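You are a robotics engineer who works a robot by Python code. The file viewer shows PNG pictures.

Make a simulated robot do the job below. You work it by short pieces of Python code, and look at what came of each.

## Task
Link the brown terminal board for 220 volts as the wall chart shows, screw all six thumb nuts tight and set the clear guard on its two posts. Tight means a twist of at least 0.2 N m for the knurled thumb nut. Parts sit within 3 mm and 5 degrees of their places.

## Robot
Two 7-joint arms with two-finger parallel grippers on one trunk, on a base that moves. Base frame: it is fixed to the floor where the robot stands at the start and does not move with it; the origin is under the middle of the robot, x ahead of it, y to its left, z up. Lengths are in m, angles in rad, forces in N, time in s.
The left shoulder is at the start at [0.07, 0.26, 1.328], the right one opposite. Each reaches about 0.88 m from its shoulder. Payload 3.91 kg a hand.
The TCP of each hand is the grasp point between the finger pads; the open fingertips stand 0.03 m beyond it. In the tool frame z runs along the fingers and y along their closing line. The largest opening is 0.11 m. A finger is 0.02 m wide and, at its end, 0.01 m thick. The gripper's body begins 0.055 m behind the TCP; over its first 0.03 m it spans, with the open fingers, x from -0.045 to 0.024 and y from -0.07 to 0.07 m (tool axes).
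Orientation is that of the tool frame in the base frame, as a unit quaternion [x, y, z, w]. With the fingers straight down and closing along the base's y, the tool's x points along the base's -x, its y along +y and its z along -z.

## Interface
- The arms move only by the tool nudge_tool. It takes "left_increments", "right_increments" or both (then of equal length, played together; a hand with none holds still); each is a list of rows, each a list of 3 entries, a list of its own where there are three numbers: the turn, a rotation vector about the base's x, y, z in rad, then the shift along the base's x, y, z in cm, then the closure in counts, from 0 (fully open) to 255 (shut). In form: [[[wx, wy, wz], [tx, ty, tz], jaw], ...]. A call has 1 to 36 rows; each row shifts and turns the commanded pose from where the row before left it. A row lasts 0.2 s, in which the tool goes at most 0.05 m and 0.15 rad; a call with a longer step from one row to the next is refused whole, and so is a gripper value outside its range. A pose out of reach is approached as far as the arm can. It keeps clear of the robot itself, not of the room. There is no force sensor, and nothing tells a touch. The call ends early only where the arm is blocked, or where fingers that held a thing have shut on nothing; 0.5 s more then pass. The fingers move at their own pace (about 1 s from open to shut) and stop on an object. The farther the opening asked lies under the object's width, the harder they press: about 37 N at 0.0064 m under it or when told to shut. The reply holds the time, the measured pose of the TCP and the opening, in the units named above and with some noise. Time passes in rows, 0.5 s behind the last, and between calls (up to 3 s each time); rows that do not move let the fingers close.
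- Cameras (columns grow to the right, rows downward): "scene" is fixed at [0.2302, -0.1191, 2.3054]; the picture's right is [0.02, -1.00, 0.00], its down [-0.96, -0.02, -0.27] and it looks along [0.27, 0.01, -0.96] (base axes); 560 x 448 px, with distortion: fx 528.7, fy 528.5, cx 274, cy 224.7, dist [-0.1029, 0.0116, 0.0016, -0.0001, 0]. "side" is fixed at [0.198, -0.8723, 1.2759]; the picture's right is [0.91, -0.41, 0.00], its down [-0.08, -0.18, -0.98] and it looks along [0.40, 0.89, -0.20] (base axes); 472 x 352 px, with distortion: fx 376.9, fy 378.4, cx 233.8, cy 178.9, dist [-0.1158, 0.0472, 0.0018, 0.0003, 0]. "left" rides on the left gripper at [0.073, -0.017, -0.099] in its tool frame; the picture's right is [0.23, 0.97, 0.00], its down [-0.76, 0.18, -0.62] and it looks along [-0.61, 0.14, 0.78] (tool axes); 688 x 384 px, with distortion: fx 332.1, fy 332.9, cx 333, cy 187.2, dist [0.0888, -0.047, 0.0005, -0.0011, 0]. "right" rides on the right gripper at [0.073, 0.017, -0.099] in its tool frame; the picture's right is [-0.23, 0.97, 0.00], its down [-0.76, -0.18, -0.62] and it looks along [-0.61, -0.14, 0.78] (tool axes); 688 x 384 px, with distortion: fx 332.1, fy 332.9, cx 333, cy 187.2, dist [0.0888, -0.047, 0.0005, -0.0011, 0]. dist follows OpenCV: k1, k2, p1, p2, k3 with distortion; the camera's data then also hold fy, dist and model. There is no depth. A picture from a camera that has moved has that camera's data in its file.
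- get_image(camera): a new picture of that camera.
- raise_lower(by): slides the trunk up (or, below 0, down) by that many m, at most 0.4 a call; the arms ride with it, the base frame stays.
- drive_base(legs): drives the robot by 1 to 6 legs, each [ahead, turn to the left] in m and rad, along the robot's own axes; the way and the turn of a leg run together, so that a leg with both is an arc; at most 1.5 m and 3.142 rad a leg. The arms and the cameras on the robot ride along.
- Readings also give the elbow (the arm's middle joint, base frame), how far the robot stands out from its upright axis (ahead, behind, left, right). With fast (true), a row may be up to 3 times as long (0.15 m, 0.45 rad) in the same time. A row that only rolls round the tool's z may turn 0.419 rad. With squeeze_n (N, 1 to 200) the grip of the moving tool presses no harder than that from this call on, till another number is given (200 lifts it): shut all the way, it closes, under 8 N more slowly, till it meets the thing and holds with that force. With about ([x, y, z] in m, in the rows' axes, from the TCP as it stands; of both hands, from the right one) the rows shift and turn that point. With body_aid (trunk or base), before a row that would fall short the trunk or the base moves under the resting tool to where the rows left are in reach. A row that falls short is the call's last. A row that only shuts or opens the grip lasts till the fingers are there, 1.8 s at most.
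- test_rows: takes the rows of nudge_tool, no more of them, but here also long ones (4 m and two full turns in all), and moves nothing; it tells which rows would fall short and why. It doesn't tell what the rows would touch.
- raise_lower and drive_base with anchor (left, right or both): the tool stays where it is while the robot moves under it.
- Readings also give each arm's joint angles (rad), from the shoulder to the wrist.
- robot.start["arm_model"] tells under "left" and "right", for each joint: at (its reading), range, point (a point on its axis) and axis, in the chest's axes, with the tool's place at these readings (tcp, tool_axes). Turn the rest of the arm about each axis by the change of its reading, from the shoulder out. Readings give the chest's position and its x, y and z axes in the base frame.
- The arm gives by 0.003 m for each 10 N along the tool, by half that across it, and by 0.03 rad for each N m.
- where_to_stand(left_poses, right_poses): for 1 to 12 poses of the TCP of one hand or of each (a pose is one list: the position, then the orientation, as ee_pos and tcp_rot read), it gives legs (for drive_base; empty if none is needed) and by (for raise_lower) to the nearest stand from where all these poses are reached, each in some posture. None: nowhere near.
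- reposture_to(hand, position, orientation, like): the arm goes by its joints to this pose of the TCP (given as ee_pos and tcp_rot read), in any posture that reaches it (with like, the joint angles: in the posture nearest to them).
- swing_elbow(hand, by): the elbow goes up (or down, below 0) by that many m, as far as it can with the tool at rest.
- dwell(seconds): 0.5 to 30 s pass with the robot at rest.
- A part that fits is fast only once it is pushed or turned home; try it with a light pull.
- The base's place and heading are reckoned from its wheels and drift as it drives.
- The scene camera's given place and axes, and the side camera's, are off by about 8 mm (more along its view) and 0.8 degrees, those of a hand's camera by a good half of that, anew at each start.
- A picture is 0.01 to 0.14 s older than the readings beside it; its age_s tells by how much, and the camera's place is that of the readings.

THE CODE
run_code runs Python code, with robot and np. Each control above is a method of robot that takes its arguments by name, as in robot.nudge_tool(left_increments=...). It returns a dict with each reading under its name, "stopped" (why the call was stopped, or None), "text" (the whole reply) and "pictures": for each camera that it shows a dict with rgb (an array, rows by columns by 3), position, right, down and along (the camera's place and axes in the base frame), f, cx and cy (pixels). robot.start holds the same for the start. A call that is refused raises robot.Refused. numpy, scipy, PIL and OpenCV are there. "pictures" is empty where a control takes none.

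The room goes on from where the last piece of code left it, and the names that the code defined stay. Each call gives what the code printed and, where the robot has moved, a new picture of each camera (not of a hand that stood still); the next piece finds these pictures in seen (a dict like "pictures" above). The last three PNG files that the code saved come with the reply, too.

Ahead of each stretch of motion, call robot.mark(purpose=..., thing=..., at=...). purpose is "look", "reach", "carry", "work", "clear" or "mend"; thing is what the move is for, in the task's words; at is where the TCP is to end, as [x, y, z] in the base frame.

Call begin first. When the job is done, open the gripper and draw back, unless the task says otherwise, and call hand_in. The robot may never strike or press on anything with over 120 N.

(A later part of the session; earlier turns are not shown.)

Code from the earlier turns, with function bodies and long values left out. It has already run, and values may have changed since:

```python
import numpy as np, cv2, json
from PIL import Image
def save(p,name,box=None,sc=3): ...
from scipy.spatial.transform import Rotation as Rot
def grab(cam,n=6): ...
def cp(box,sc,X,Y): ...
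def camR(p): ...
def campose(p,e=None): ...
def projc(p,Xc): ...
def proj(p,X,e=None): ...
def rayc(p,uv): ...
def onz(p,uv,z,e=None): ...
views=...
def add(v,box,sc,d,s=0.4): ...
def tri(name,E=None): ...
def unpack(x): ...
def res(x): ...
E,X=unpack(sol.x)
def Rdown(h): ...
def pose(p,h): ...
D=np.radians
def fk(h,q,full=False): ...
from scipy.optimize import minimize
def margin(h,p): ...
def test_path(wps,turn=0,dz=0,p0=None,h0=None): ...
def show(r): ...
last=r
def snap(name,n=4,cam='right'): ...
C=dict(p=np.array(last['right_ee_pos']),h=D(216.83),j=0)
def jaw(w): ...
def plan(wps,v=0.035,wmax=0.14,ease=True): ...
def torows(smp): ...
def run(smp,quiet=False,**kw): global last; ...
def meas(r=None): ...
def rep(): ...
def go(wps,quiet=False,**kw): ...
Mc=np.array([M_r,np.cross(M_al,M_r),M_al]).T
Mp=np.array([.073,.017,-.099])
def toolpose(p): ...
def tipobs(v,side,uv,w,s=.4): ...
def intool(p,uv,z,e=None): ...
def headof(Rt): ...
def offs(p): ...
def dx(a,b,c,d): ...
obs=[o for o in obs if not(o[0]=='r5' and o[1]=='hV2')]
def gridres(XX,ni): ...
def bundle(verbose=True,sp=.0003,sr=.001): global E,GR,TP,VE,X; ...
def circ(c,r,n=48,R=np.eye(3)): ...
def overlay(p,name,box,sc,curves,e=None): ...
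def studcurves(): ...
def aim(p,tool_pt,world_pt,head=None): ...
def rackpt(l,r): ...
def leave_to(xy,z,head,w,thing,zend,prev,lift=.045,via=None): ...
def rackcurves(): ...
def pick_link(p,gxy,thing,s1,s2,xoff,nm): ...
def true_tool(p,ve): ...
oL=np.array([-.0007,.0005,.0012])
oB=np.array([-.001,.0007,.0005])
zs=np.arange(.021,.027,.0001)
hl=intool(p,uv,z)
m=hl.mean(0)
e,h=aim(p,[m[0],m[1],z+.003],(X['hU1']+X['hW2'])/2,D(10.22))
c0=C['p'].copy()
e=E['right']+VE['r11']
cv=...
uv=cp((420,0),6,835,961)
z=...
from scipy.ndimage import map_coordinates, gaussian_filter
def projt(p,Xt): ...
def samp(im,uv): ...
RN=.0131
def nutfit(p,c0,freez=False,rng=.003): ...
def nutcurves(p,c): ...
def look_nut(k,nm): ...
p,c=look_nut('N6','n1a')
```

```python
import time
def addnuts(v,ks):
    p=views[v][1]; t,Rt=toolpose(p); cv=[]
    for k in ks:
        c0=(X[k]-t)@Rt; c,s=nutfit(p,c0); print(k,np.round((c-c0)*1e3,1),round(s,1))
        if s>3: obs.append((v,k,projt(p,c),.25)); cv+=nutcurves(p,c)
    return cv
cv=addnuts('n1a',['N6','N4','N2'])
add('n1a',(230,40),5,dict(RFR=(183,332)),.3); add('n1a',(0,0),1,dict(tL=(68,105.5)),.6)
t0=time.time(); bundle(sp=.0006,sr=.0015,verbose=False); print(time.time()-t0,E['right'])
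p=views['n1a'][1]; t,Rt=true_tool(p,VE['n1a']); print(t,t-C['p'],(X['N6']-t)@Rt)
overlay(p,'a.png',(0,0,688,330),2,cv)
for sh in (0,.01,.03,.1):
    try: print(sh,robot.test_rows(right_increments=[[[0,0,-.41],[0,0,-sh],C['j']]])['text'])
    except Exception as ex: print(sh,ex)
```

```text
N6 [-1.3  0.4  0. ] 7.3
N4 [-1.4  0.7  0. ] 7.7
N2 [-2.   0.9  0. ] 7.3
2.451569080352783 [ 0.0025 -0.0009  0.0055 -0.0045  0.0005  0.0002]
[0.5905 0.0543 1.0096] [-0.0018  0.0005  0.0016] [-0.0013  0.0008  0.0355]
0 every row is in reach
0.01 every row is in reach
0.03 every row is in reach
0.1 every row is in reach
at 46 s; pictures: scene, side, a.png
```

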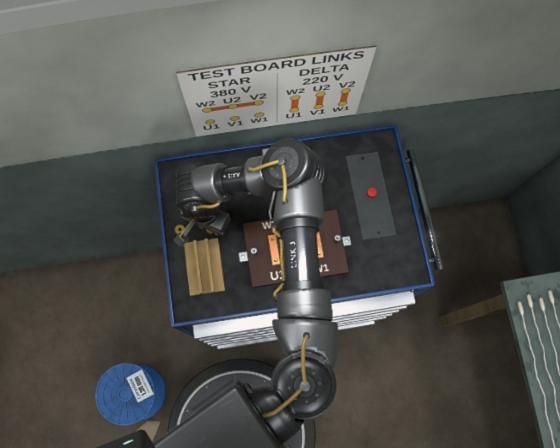

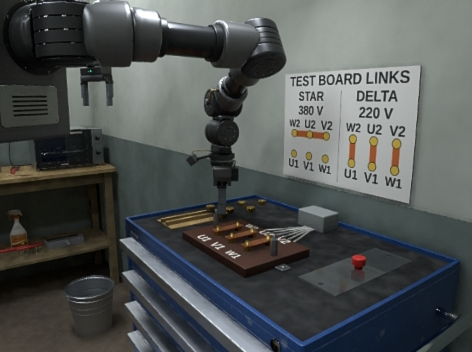

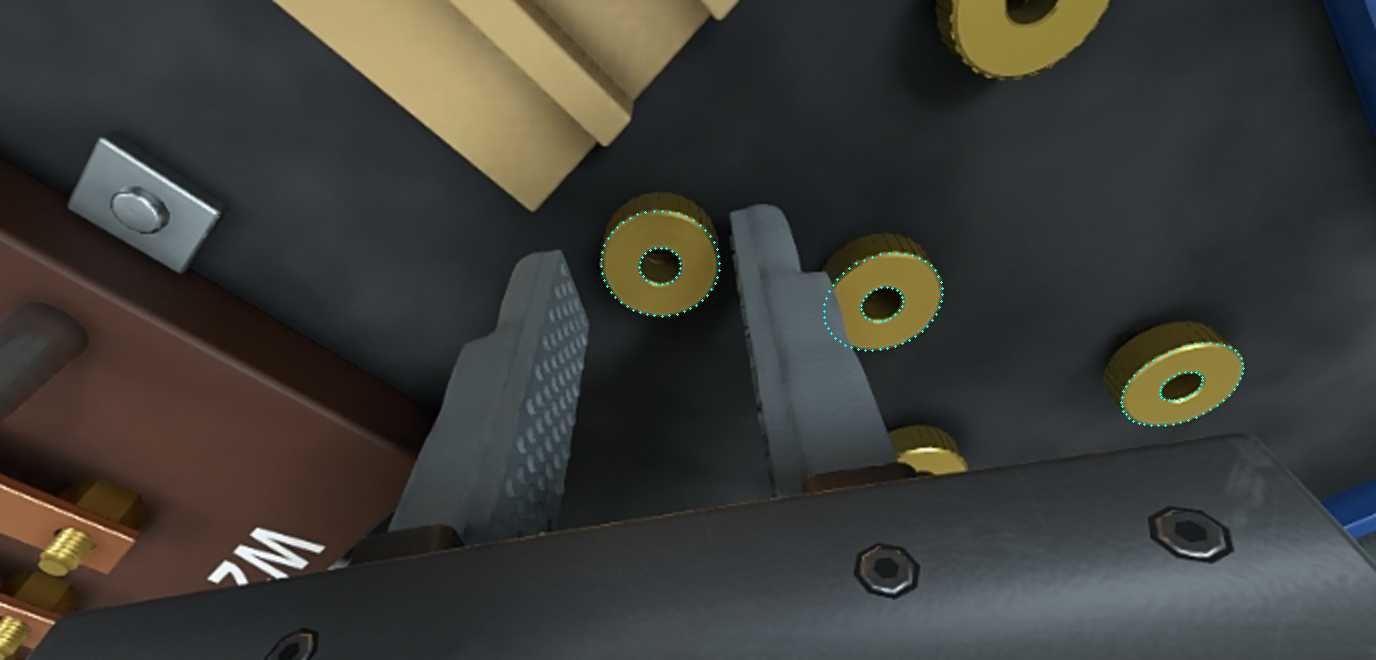

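```python
ZN=.020
def pick_nut(cn,stud,head,thing,nm,sq=20):
    g=C['p']+Rdown(C['h'])@(np.array(cn)-[0,0,ZN])
    robot.mark(purpose='reach',thing=thing,at=list(map(float,g)))
    go([(g,None,None,.008),(g,None,255),(g,None,255)],squeeze_n=sq)
    p=snap(nm+'g'); print('in hand',nutfit(p,[0,0,ZN]),nutfit(p,[0,0,ZN],True))
    assert 0.022<last['right_width']<0.028
    tg=X['p'+stud]+[0,0,ZN+.014+.004]; e=tg-oB
    robot.mark(purpose='carry',thing=thing,at=[float(tg[0]),float(tg[1]),1.03])
    d=e-g; d[2]=0; d/=np.linalg.norm(d); h0=C['h']
    go([(g+[0,0,.02],None,None,.012),(g+d*.025+[0,0,.066],h0+(head-h0)*.2,None,.03),(e-d*.015+[0,0,.024],head,None),(e+[0,0,.01],None,None),(e,None,None,.006)])
    return hover(stud,nm+'h')
def hover(stud,nm):
    p=snap(nm); t,Rt=toolpose(p); c=nutfit(p,[0,0,ZN])[0]
    print('cam tcp',t,'stud in tool',(X['p'+stud]-t)@Rt,'nut',c,nutfit(p,[0,0,ZN],True)[0])
    overlay(p,'a.png',(0,0,688,330),2,studcurves()+nutcurves(p,c)); overlay(p,'b.png',(250,50,410,200),6,studcurves()+nutcurves(p,c))
    return p
p=pick_nut((X['N6']-t)@Rt,'W2',D(158),'first thumb nut','n1')
print(last['right joints allow a turn about the tool\'s z of'])
```

```text
t 48.1 pos [0.5931 0.055  0.9939] err mm [-0.7  0.9  1.4] h 157.85 herr -0.0026 tilt [0.0023 0.0016] w 0.025 q [ 1.566  0.661 -2.101  1.691 -1.04  -0.068 -2.669] cz 1.3979
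in hand (array([-0.0003,  0.    ,  0.02  ]), np.float64(7.080584568474297)) (array([-0.0006, -0.0001,  0.0206]), np.float64(7.091643646264425))
t 50.8 pos [ 0.5621 -0.1081  1.0392] err mm [-1.4 -0.4  0.7] h 157.85 herr -0.0026 tilt [0.0023 0.0016] w 0.025 q [ 1.721  1.124 -2.171  2.105 -1.133 -0.175 -2.758] cz 1.398
cam tcp [ 0.5605 -0.1078  1.0405] stud in tool [-0.0016  0.0015  0.0396] nut [-0.0002  0.      0.02  ] [-0.0006 -0.0001  0.0207]
[5.76, -0.175]
at 51 s; pictures: scene, right, side, a.png, b.png
```

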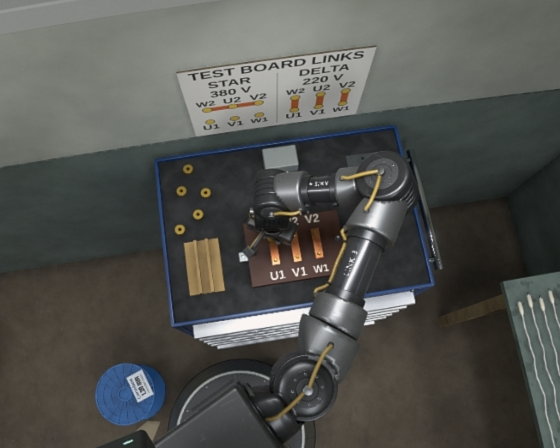

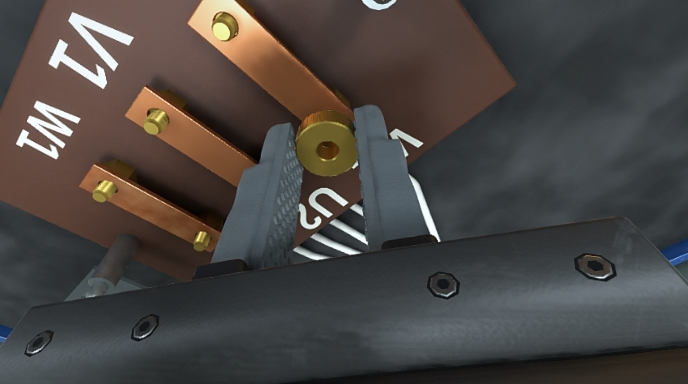

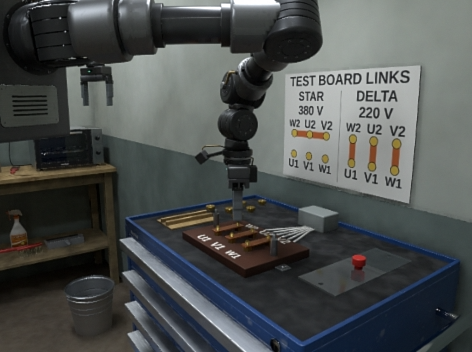

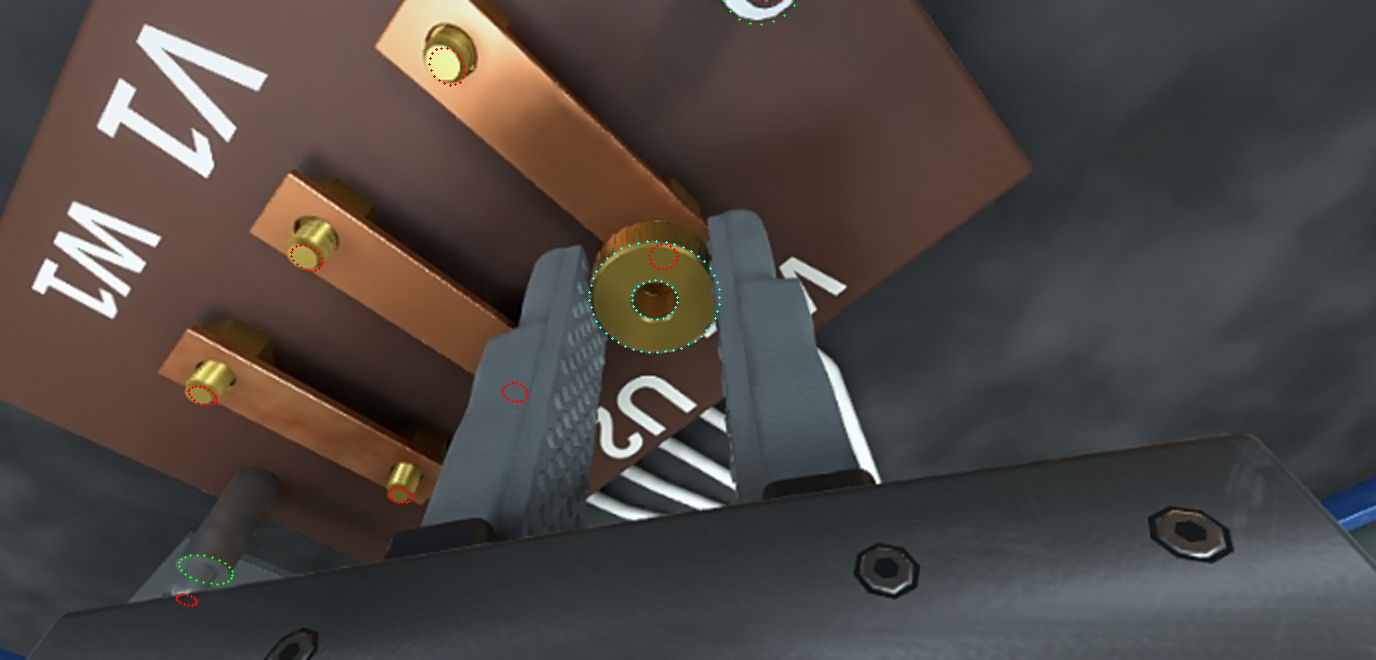

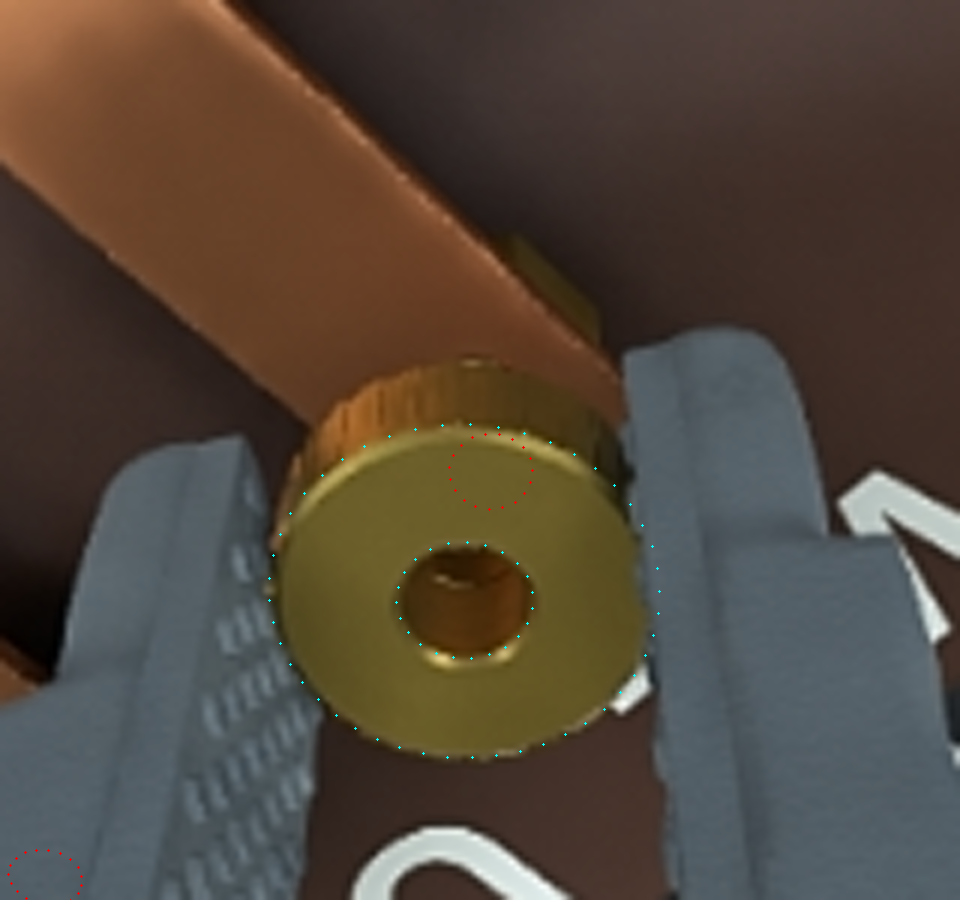

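```python
def studfit(p,k,rad=.003,rng=.002,e=None):
    e=E['right'] if e is None else e
    im=p['rgb'].astype(float); ch=[gaussian_filter(im[...,i],.6) for i in range(3)]
    a=np.linspace(0,2*np.pi,40,endpoint=False); u=np.c_[np.cos(a),np.sin(a),0*a]
    c_,R_=campose(p,e)
    def sc(c):
        d=.00045; A=projc(p,(c+u*(rad-d)-c_)@R_); B=projc(p,(c+u*(rad+d)-c_)@R_); I=projc(p,(np.r_[c+u*(rad-d),c+u*rad*.5]-c_)@R_)
        g=samp(ch[1],A)-samp(ch[1],B)
        return (np.sign(g)*(np.sqrt(np.abs(g)+4)-2)).clip(-1,None).mean()-.12*samp(ch[1],I).std()
    gs=np.arange(-rng,rng+1e-9,.0003)
    b=max(((sc(X[k]+[i,j,0]),i,j) for i in gs for j in gs)); c=X[k]+[b[1],b[2],0]
    s=minimize(lambda x:-sc(c+np.r_[x,0]*1e-3),np.zeros(2),method='Nelder-Mead',options=dict(initial_simplex=[[0,0],[.2,0],[0,.2]],xatol=.01))
    return c+np.r_[s.x,0]*1e-3,-s.fun
def patch(p,cvs,half=20,sc=7,lab=''):
    uv=proj(p,cvs[0],E['right']); m=np.round(uv.mean(0)).astype(int)
    im=np.pad(p['rgb'],((60,60),(60,60),(0,0)))[m[1]+60-half:m[1]+60+half,m[0]+60-half:m[0]+60+half]
    im=cv2.resize(im,None,fx=sc,fy=sc,interpolation=cv2.INTER_CUBIC).copy()
    for cv in cvs:
        for u in (proj(p,cv,E['right'])-m+half+.5)*sc-.5: cv2.circle(im,tuple(np.round(u).astype(int).tolist()),1,(255,0,0),-1)
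    cv2.putText(im,lab,(4,18),0,.6,(0,255,255),1); return im
def findstuds(v,ks,name='c.png'):
    p=views[v][1]; out={};ims=[]
    for k in ks:
        rad=.0024 if k[1]=='P' else .003
        c,s=studfit(p,k,rad); out[k]=proj(p,c,E['right']); print(k,np.round((c-X[k])*1e3,2),round(s,1)); ims.append(patch(p,[circ(c,rad,20)],lab=k))
    Image.fromarray(np.hstack(ims)).save(name); return out
def locate(v,d,stud,s=.3):
    global obs
    obs=[o for o in obs if o[0]!=v or o[1] not in d]
    for k,uv in d.items(): obs.append((v,k,np.array(uv),s))
    bundle(sp=.0006,sr=.0015,verbose=False); p=views[v][1]
    t,Rt=true_tool(p,VE[v]); st=(X[stud]-t)@Rt
    print('E',E['right'],'res',{k:np.round(proj(p,X[k],E['right']+VE[v])-uv,1) for k,uv in d.items()})
    print('true tcp',t,'true-cmd',np.round((t-p['cmd'][0])*1e3,2),'tilt',Rt[:2,2],'target in tool',st); return st
d=findstuds('n1h',['pU1','pV1','pW1','pV2'])
save(views['n1h'][1],'a.png',(490,65,530,105),10)
st=locate('n1h',d,'pW2')
print(proj(views['n1h'][1],X['BFL'],E['right']+VE['n1h']))
```

```text
pU1 [-0.89 -0.19  0.  ] 7.5
pV1 [-0.84 -0.51  0.  ] 4.7
pW1 [-0.84 -0.64  0.  ] 3.5
pV2 [-0.6  -0.53  0.  ] 2.1
E [ 0.0025 -0.0007  0.0057 -0.0045  0.0002  0.0007] res {'pU1': array([-0. ,  0.1]), 'pV1': array([ 0.1, -0.1]), 'pW1': array([0., 0.]), 'pV2': array([-0.1,  0. ])}
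true tcp [ 0.561  -0.1078  1.0401] true-cmd [-2.53 -0.08  1.68] tilt [0.0014 0.0013] target in tool [-0.001   0.0011  0.0391]
[515.5831  84.6356]
at 51 s; pictures: c.png, a.png
```

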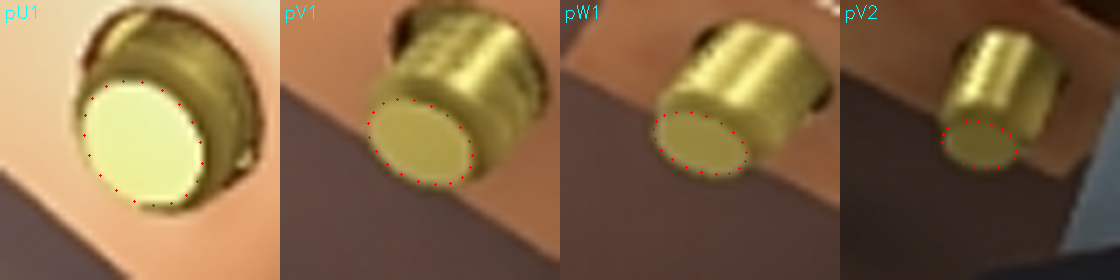

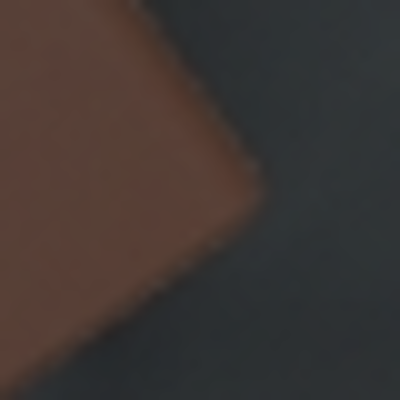

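```python
c0=C['p'].copy(); dxy=Rdown(C['h'])@np.array([st[0]+.0004,st[1],0])
go([(c0+dxy+[0,0,-.003],None,None),(c0+dxy+[0,0,-.010],None,None,.0025)])
p=hover('W2','n1s')
d=findstuds('n1s',['pU1','pV1','pW1','pV2']); st=locate('n1s',d,'pW2')
```

```text
t 51.7 pos [ 0.564  -0.1074  1.0323] err mm [-0.4 -0.5  3.8] h 157.85 herr -0.0026 tilt [0. 0.] w 0.0251 q [ 1.696  1.115 -2.173  2.084 -1.112 -0.185 -2.773] cz 1.3977
cam tcp [ 0.5612 -0.1073  1.0328] stud in tool [-0.0009  0.0006  0.0318] nut [-0.0002  0.0001  0.02  ] [-0.0007 -0.0001  0.021 ]
pU1 [-0.97 -0.73  0.  ] 7.4
pV1 [-0.91 -1.31  0.  ] 5.0
pW1 [-0.77 -1.86  0.  ] 4.0
pV2 [-0.33 -1.72  0.  ] 2.4
E [ 0.0026 -0.0005  0.0058 -0.0043  0.      0.0011] res {'pU1': array([-0.1,  0.1]), 'pV1': array([ 0.1, -0. ]), 'pW1': array([-0. , -0.1]), 'pV2': array([ 0., -0.])}
true tcp [ 0.5619 -0.107   1.0319] true-cmd [-2.55 -0.1   3.48] tilt [0.0017 0.0001] target in tool [-0.0003 -0.0001  0.0308]
at 52 s; pictures: scene, right, side, a.png, b.png, c.png
```

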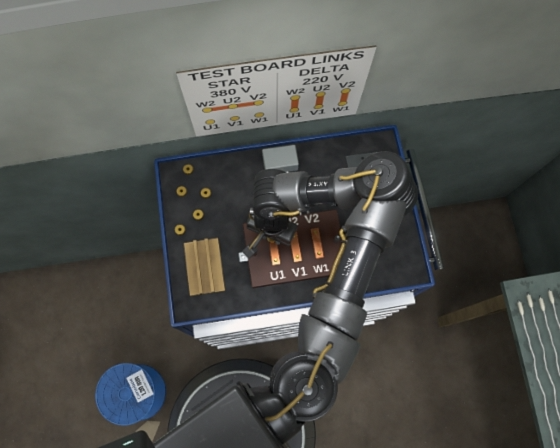

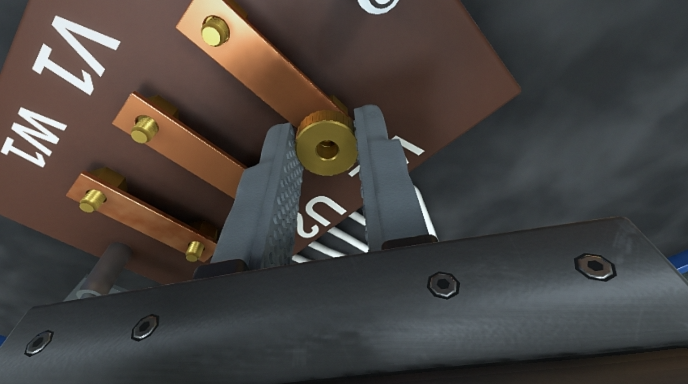

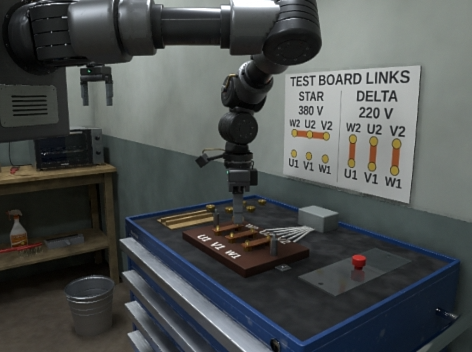

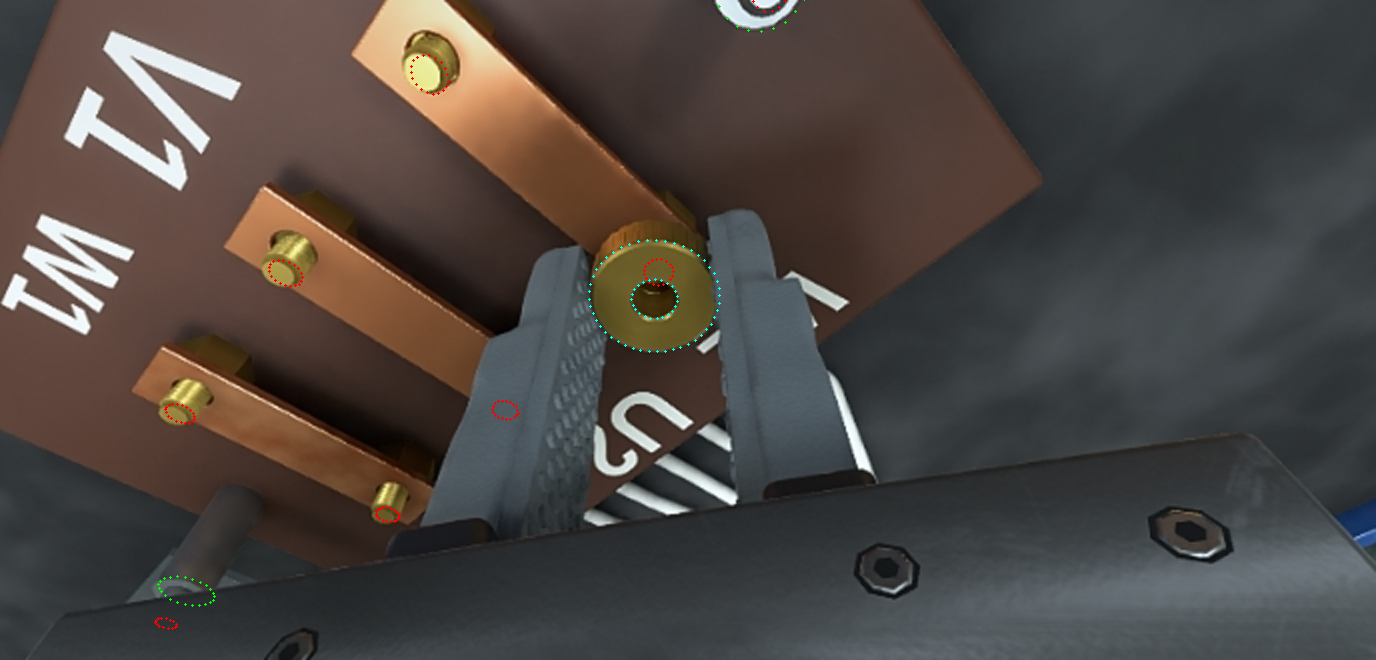

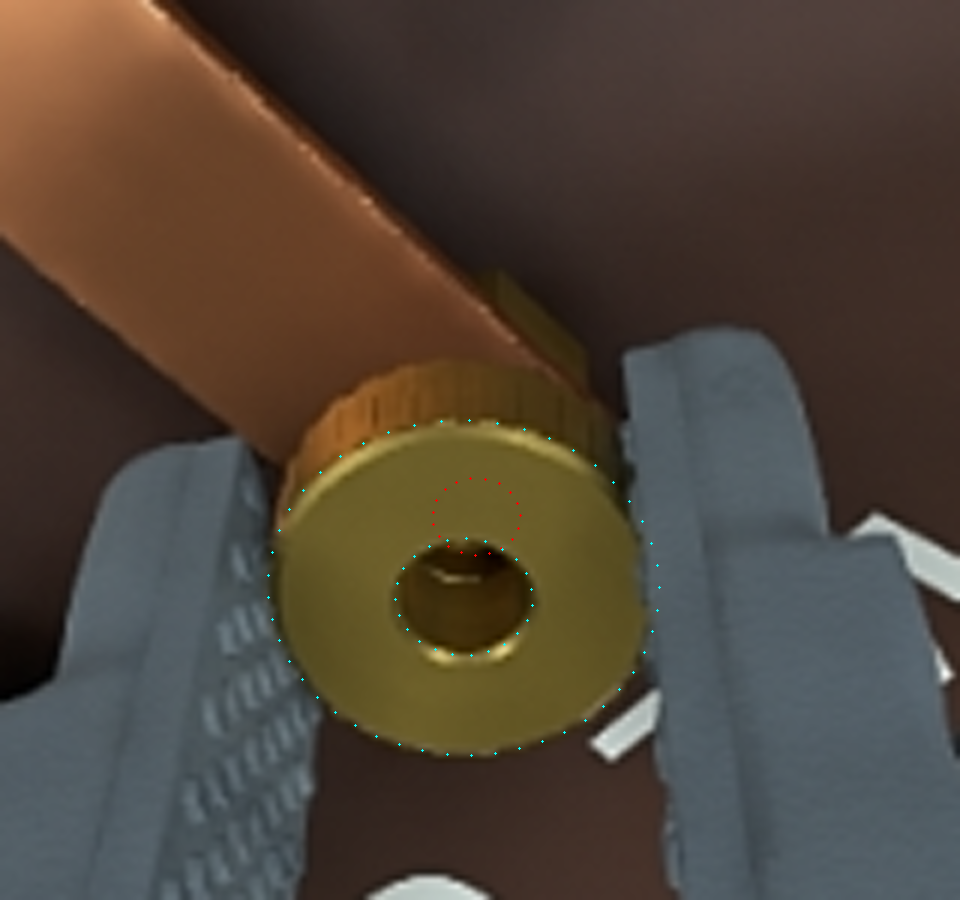

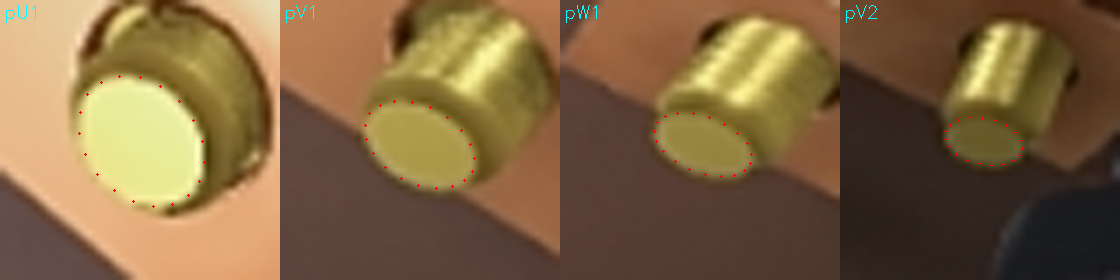

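```python
robot.mark(purpose='work',thing='first thumb nut',at=[float(X['pW2'][0]),float(X['pW2'][1]),1.027])
try:
    go([(C['p']+[0,0,-.0012],C['h']-5.6,None)],wmax=.401); print('helical ok')
except robot.Refused as ex:
    print('refused',ex); go([(C['p'],C['h']-5.6,None)],wmax=.401)
print(last['text'])
p=hover('W2','n1t1')
```

```text
t 55.0 pos [ 0.5621 -0.1066  1.031 ] err mm [-2.3  0.3  3.7] h -163.09 herr -0.0041 tilt [-0.0014 -0.0043] w 0.025 q [ 1.55   1.145 -1.965  2.073 -1.211 -0.202  2.813] cz 1.3981
helical ok
t: 55.0
left_ee_pos: [0.316, 0.5218, 1.2983]
left_tcp_rot: [-0.317, 0.949, 0.0, 0.0]
left_width: 0.11
left_joint angles: [2.091, 0.421, -1.934, 1.527, -1.461, 0.476, 2.616]
left_elbow: [0.0739, 0.5423, 1.5646]
right_ee_pos: [0.5621, -0.1066, 1.031]
right_tcp_rot: [-0.147, 0.989, -0.002, -0.001]
right_width: 0.025
right_joint angles: [1.55, 1.145, -1.965, 2.073, -1.211, -0.202, 2.813]
right_elbow: [0.5562, -0.323, 1.3829]
right joints allow a turn about the tool's z of: [0.175, -5.76]
trunk travel left (down, up): [-0.908, 0.032]
robot x, y, heading: [0.0011, -0.0011, 0.643]
stands out: [0.618, 0.284, 0.467, 0.669]
chest position: [0.0, 0.0003, 1.3981]
chest axes: [[0.8, 0.6, 0.0004], [-0.6, 0.8, -0.0002], [-0.0004, -0.0001, 1.0]]
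cam tcp [ 0.561  -0.107   1.0301] stud in tool [-0.0012 -0.0004  0.0289] nut [-0.0005 -0.0002  0.02  ] [-0.001  -0.0003  0.021 ]
at 55 s; pictures: scene, right, side, a.png, b.png
```

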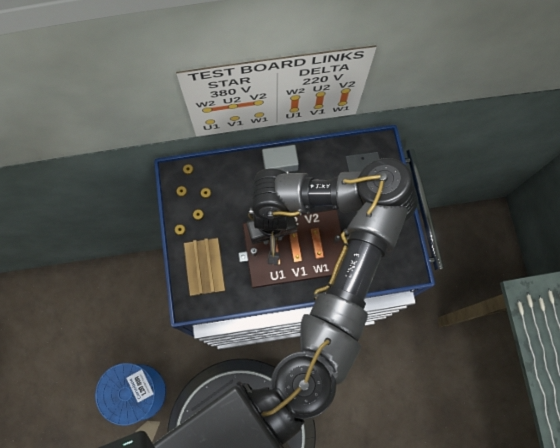

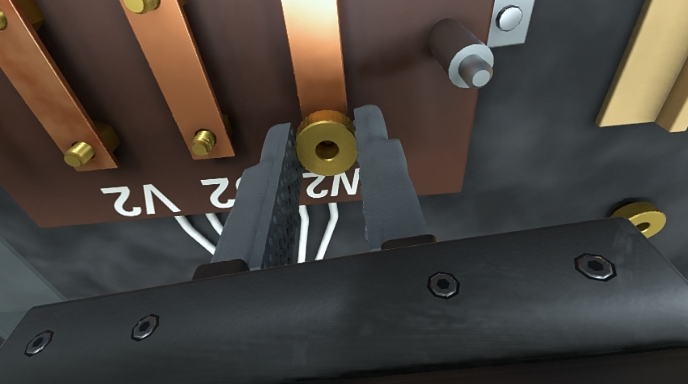

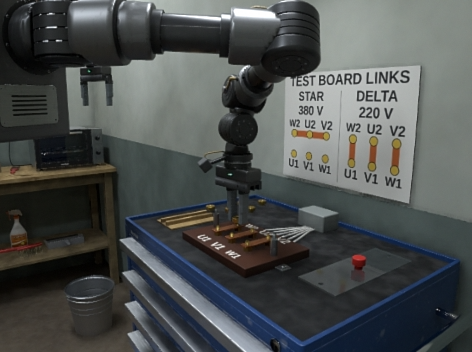

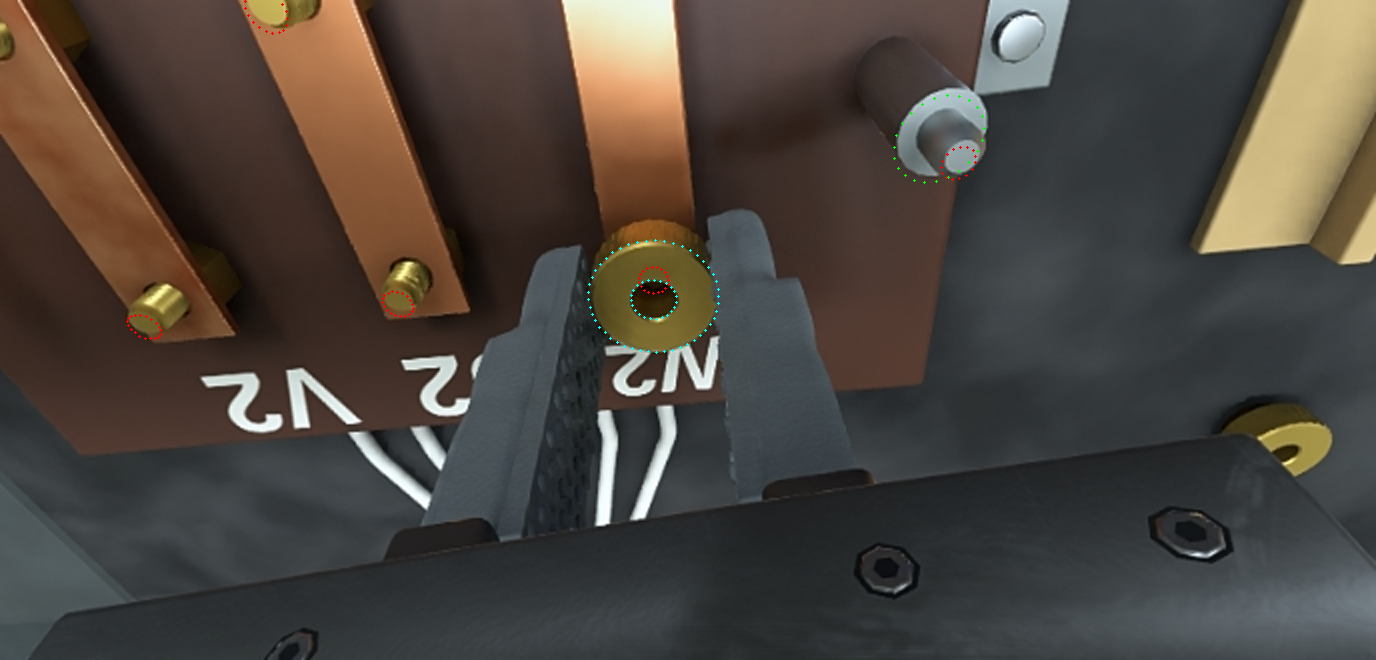

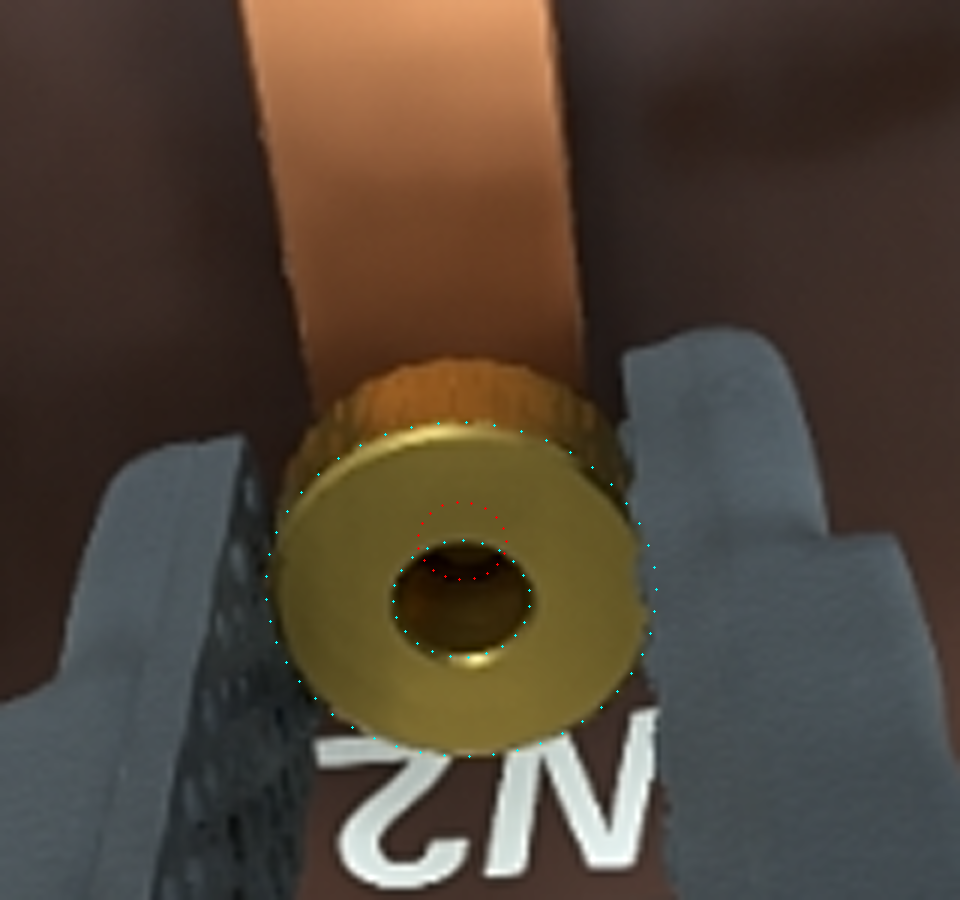

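```python
d=findstuds('n1t1',['pU2','pV2','pPL']); d['tL']=cp((0,0),2,1020,38); d['BFL']=cp((0,0),2,922,382); d['BFR']=cp((0,0),2,81,455); st=locate('n1t1',d,'pW2')
pp=grab('side',6); save(pp,'a.png',(205,190,285,255),12)
```

```text
pU2 [-1.22  0.35  0.  ] 2.5
pV2 [-1.38  0.48  0.  ] 2.9
pPL [-1.04  0.22  0.  ] 6.5
E [ 0.0026 -0.0005  0.0059 -0.0044 -0.0001  0.0011] res {'pU2': array([ 0., -0.]), 'pV2': array([-0. ,  0.1]), 'pPL': array([0., 0.]), 'tL': array([-0.2, -0.3]), 'BFL': array([0. , 0.4]), 'BFR': array([ 0.1, -0.1])}
true tcp [ 0.5618 -0.1073  1.0304] true-cmd [-2.68 -0.36  3.09] tilt [-0.0004 -0.0031] target in tool [-0.0004  0.0001  0.0293]
at 55 s; pictures: c.png, a.png
```

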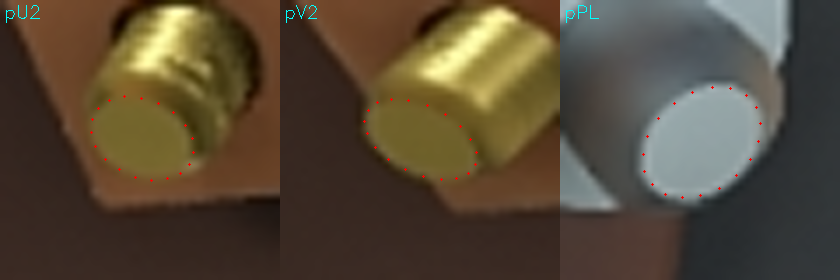

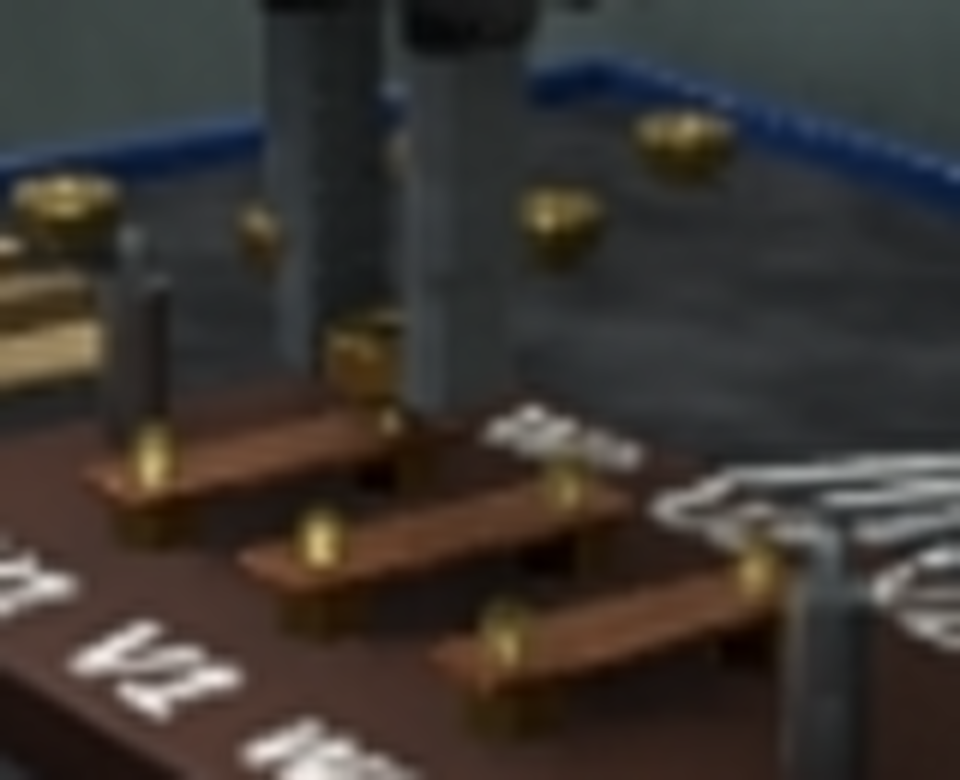

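```python
def rewind(ang,dz=0,dxy=(0,0),w=.033,sq=20,look=None):
    c=C['p'].copy(); e=c+[dxy[0],dxy[1],dz]
    if look:
        go([(c,None,jaw(w)),(e,C['h']+ang,None)],wmax=.415); snap(look); go([(e,None,255)],squeeze_n=sq)
    else:
        go([(c,None,jaw(w)),(e,C['h']+ang,None),(e,None,255)],wmax=.415,squeeze_n=sq)
PITCH=.0016
def screw(ang,wmax=.415,extra=0):
    go([(C['p']-[0,0,PITCH*ang/2/np.pi+extra],C['h']-ang,None)],wmax=wmax)
rewind(5.65,dz=.0012,look='n1o1')
p=views['n1o1'][1]; print('open: nut',nutfit(p,[0,0,ZN]),nutfit(p,[0,0,ZN],True)); save(p,'a.png',(250,50,410,200),5)
screw(5.7)
p=snap('n1t2'); print('nut',nutfit(p,[0,0,ZN])); save(p,'b.png',(250,50,410,200),5)
d=findstuds('n1o1',['pU1','pV1','pW1','pV2']); st=locate('n1o1',d,'pW2')
d=findstuds('n1t2',['pU2','pV2','pPL']); st=locate('n1t2',d,'pW2')
```

```text
t 58.7 pos [ 0.5632 -0.1061  1.0294] err mm [-1.2  0.8  0.9] h 161.11 herr 0.0043 tilt [ 0.002  -0.0003] w 0.0331 q [ 1.684  1.114 -2.168  2.08  -1.108 -0.192 -2.833] cz 1.3992
t 59.6 pos [ 0.5637 -0.1078  1.0302] err mm [-0.7 -0.9  1.7] h 160.66 herr -0.0036 tilt [0. 0.] w 0.0246 q [ 1.684  1.112 -2.168  2.079 -1.11  -0.188 -2.822] cz 1.3983
open: nut (array([-0.0004, -0.0007,  0.02  ]), np.float64(5.663748678925682)) (array([-0.0006, -0.0008,  0.0203]), np.float64(5.670923645894777))
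t 63.0 pos [ 0.5633 -0.1073  1.0285] err mm [-1.1 -0.4  1.5] h -165.99 herr -0.0047 tilt [0. 0.] w 0.0245 q [ 1.541  1.147 -1.957  2.073 -1.211 -0.206  2.861] cz 1.398
nut (array([-0.0004, -0.0002,  0.02  ]), np.float64(5.336252461522243))
pU1 [-0.68  1.55  0.  ] 7.5
pV1 [-0.71  1.62  0.  ] 4.9
pW1 [-0.61  1.78  0.  ] 3.9
pV2 [-0.87  1.86  0.  ] 2.4
E [ 0.0026 -0.0006  0.006  -0.0043 -0.0001  0.0012] res {'pU1': array([-0.1,  0.1]), 'pV1': array([0.1, 0. ]), 'pW1': array([-0.1, -0.1]), 'pV2': array([-0.,  0.])}
true tcp [ 0.5622 -0.1062  1.0301] true-cmd [-2.29  0.68  1.59] tilt [ 0.001 -0.001] target in tool [-0.0001 -0.0008  0.0291]
pU2 [-0.58 -0.66  0.  ] 2.5
pV2 [-0.6  -0.52  0.  ] 2.9
pPL [-0.47 -0.77  0.  ] 6.7
E [ 0.0026 -0.0005  0.006  -0.0043 -0.0002  0.0013] res {'pU2': array([0.1, 0. ]), 'pV2': array([-0.,  0.]), 'pPL': array([-0., -0.])}
true tcp [ 0.5619 -0.1072  1.0286] true-cmd [-2.51 -0.28  1.54] tilt [ 0.0001 -0.0017] target in tool [-0.0001  0.0001  0.0276]
at 63 s; pictures: scene, side, a.png, b.png, c.png
```

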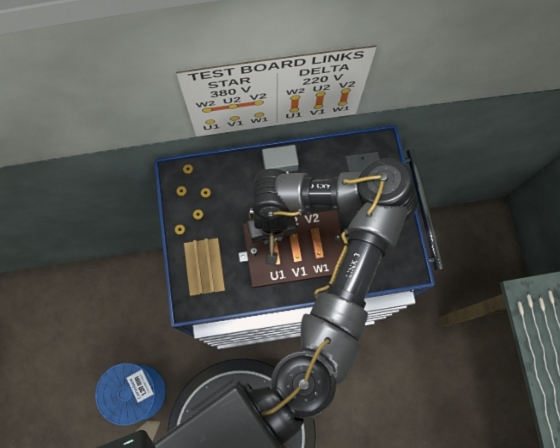

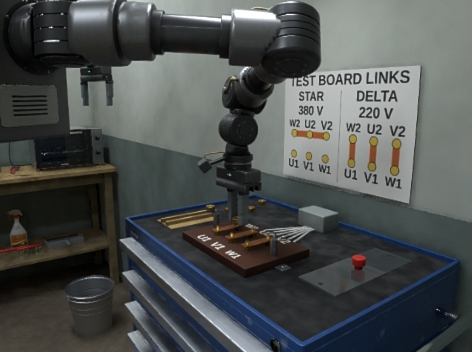

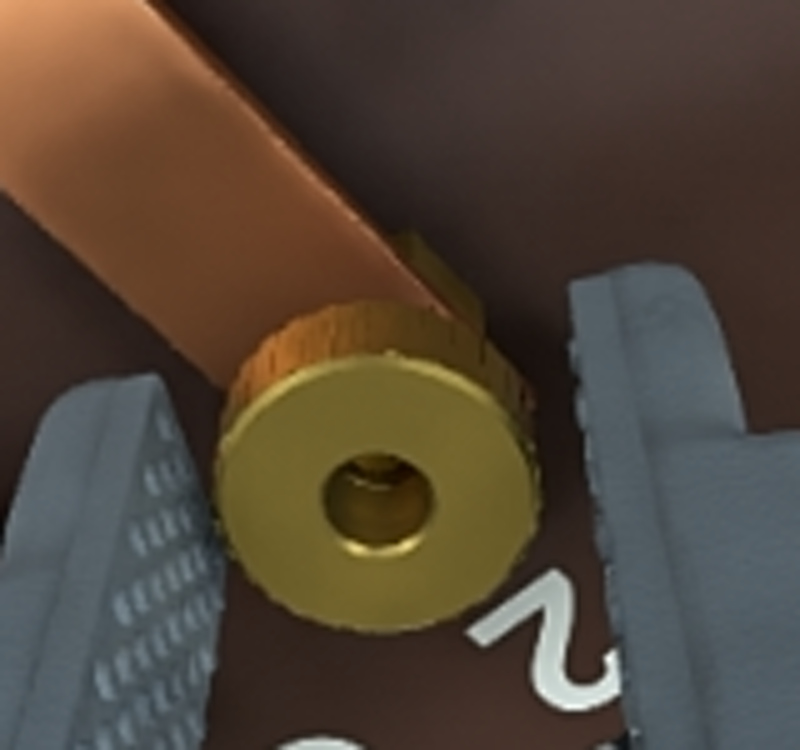

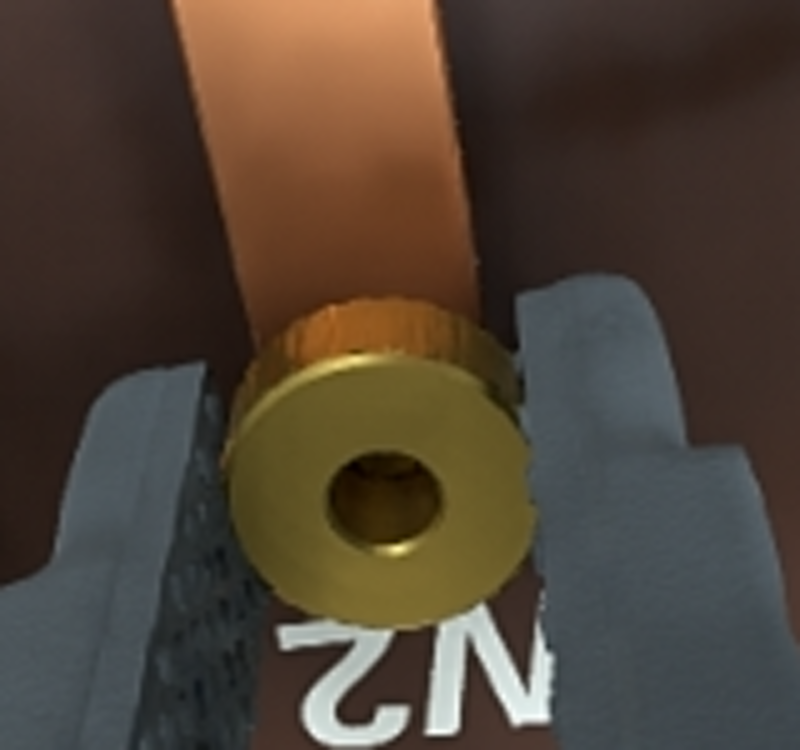

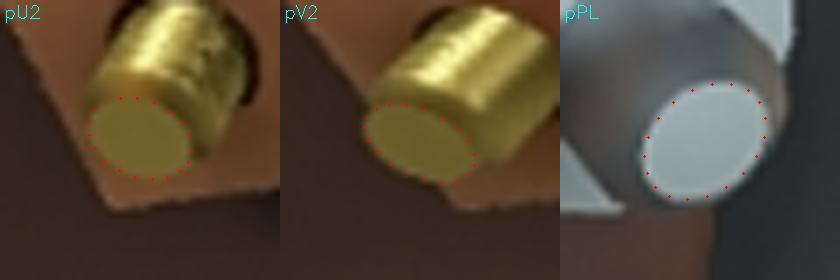

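```python
def nut_height(p,stud,t,Rt):
    """height of a nut's top on a stud: where the ray through its centre passes the stud's axis"""
    st=(X['p'+stud]-t)@Rt; c,s=nutfit(p,[st[0],st[1],ZN]); o=Mp+Mc@E['right'][:3]
    O=t+Rt@o; dd=Rt@(c-o); lam=((X['p'+stud]-O)[:2]@dd[:2])/(dd[:2]@dd[:2]); return (O+lam*dd)[2]
def check(nm,stud,ks):
    p=snap(nm); d=findstuds(nm,ks); locate(nm,d,'p'+stud); t,Rt=true_tool(p,VE[nm]); print('NUT TOP %.4f'%nut_height(p,stud,t,Rt),'cam herr %.4f'%(headof(Rt)-C['h'])); save(p,'b.png',(250,50,410,200),5)
rewind(5.7,dxy=(0,-.0004))
screw(5.7)
check('n1t3','W2',['pU2','pV2','pPL'])
for v in ['n1s','n1t1','n1o1','n1t2']: print(v,nut_height(views[v][1],'W2',*true_tool(views[v][1],VE[v])))
```

```text
t 67.5 pos [ 0.5634 -0.1075  1.0288] err mm [-1.  -0.2  1.8] h 161.00 herr 0.0024 tilt [ 0.0036 -0.0026] w 0.0245 q [ 1.689  1.108 -2.185  2.077 -1.096 -0.195 -2.831] cz 1.4006
t 71.0 pos [ 0.5629 -0.1059  1.0276] err mm [-1.5  1.4  2. ] h -166.11 herr -0.0067 tilt [0.0017 0.0022] w 0.0245 q [ 1.524  1.148 -1.939  2.068 -1.211 -0.211  2.857] cz 1.399
pU2 [ 1.73 -0.45  0.  ] 2.1
pV2 [ 1.63 -0.85  0.  ] 3.0
pPL [1.48 0.3  0.  ] 6.5
E [ 0.0026 -0.0005  0.0059 -0.0044 -0.0001  0.0012] res {'pU2': array([-0.1, -0.1]), 'pV2': array([0.1, 0.1]), 'pPL': array([-0. , -0.1])}
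true tcp [ 0.5622 -0.1072  1.0278] true-cmd [-2.2   0.15  2.21] tilt [0.0024 0.0015] target in tool [0.0002 0.0001 0.0267]
NUT TOP 1.0084 cam herr -0.0066
n1s 1.0118255048011942
n1t1 1.0106198966565532
n1o1 1.010564880543105
n1t2 1.0093650989903782
at 71 s; pictures: scene, side, c.png, b.png
```

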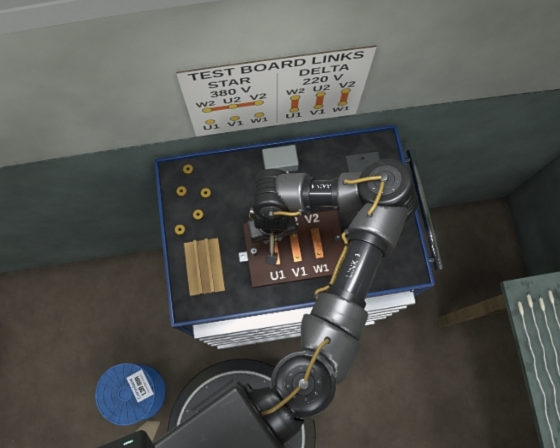

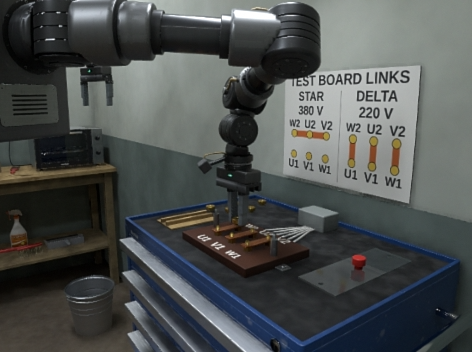

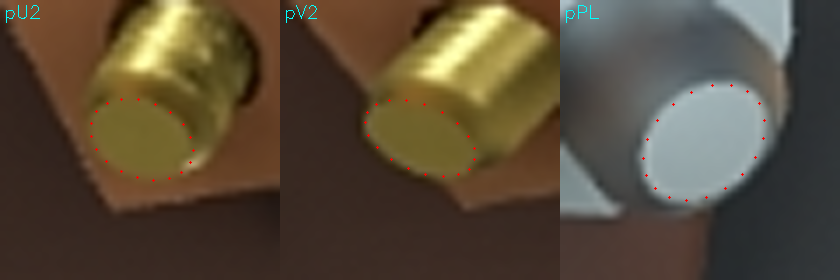

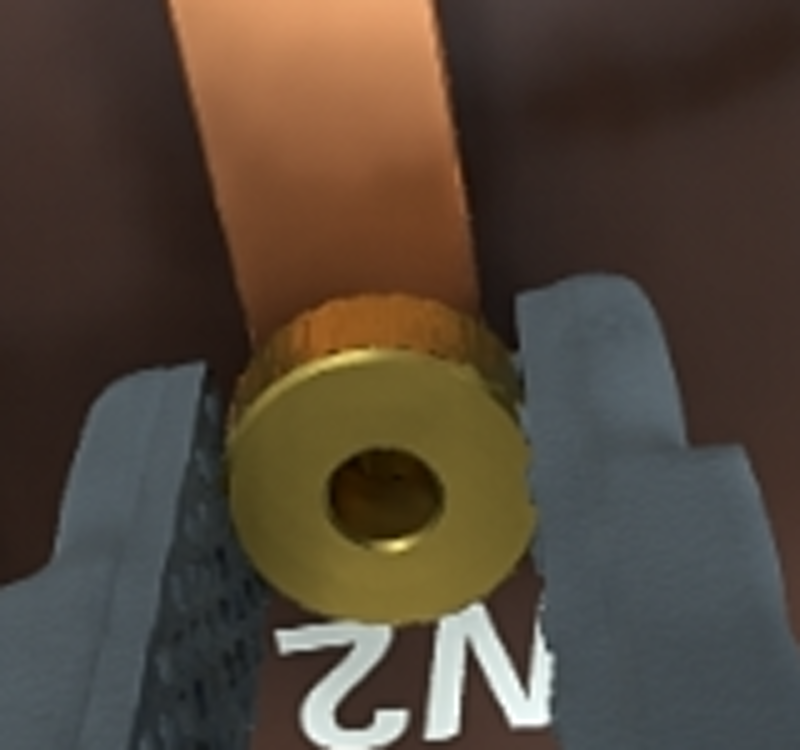

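```python
PITCH=.00125
def lag():
    return meas()[1]-C['h']
rewind(5.7,dz=.0005)
for i in range(2):
    screw(2.85)
    if lag()>.004: break
if lag()<=.004: check('n1t4','W2',['pU2','pV2','pPL'])
```

```text
t 75.5 pos [ 0.5633 -0.1072  1.0267] err mm [-1.1  0.1  0.6] h 160.89 herr 0.0004 tilt [0.0007 0.0039] w 0.0246 q [ 1.674  1.117 -2.162  2.077 -1.105 -0.195 -2.834] cz 1.3981
t 77.4 pos [ 0.5634 -0.1074  1.0266] err mm [-1.  -0.1  1.1] h -2.64 herr -0.0036 tilt [-0.    -0.002] w 0.0245 q [ 1.6    1.131 -2.056  2.072 -1.157 -0.202  0.012] cz 1.3985
t 79.3 pos [ 0.5622 -0.1074  1.0266] err mm [-2.2 -0.1  1.7] h -165.99 herr -0.0047 tilt [-0.002  -0.0002] w 0.0245 q [ 1.538  1.145 -1.958  2.068 -1.204 -0.206  2.859] cz 1.397
pU2 [-0.1   0.21  0.  ] 2.7
pV2 [-0.06  0.1   0.  ] 3.0
pPL [-0.22  0.49  0.  ] 6.4
E [ 0.0026 -0.0005  0.006  -0.0044 -0.0001  0.0012] res {'pU2': array([ 0., -0.]), 'pV2': array([-0., -0.]), 'pPL': array([-0.,  0.])}
true tcp [ 0.5619 -0.1072  1.0259] true-cmd [-2.56  0.14  1.01] tilt [-0.0013 -0.    ] target in tool [-0.0002  0.      0.0249]
NUT TOP 1.0072 cam herr -0.0053
at 79 s; pictures: scene, side, c.png, b.png
```

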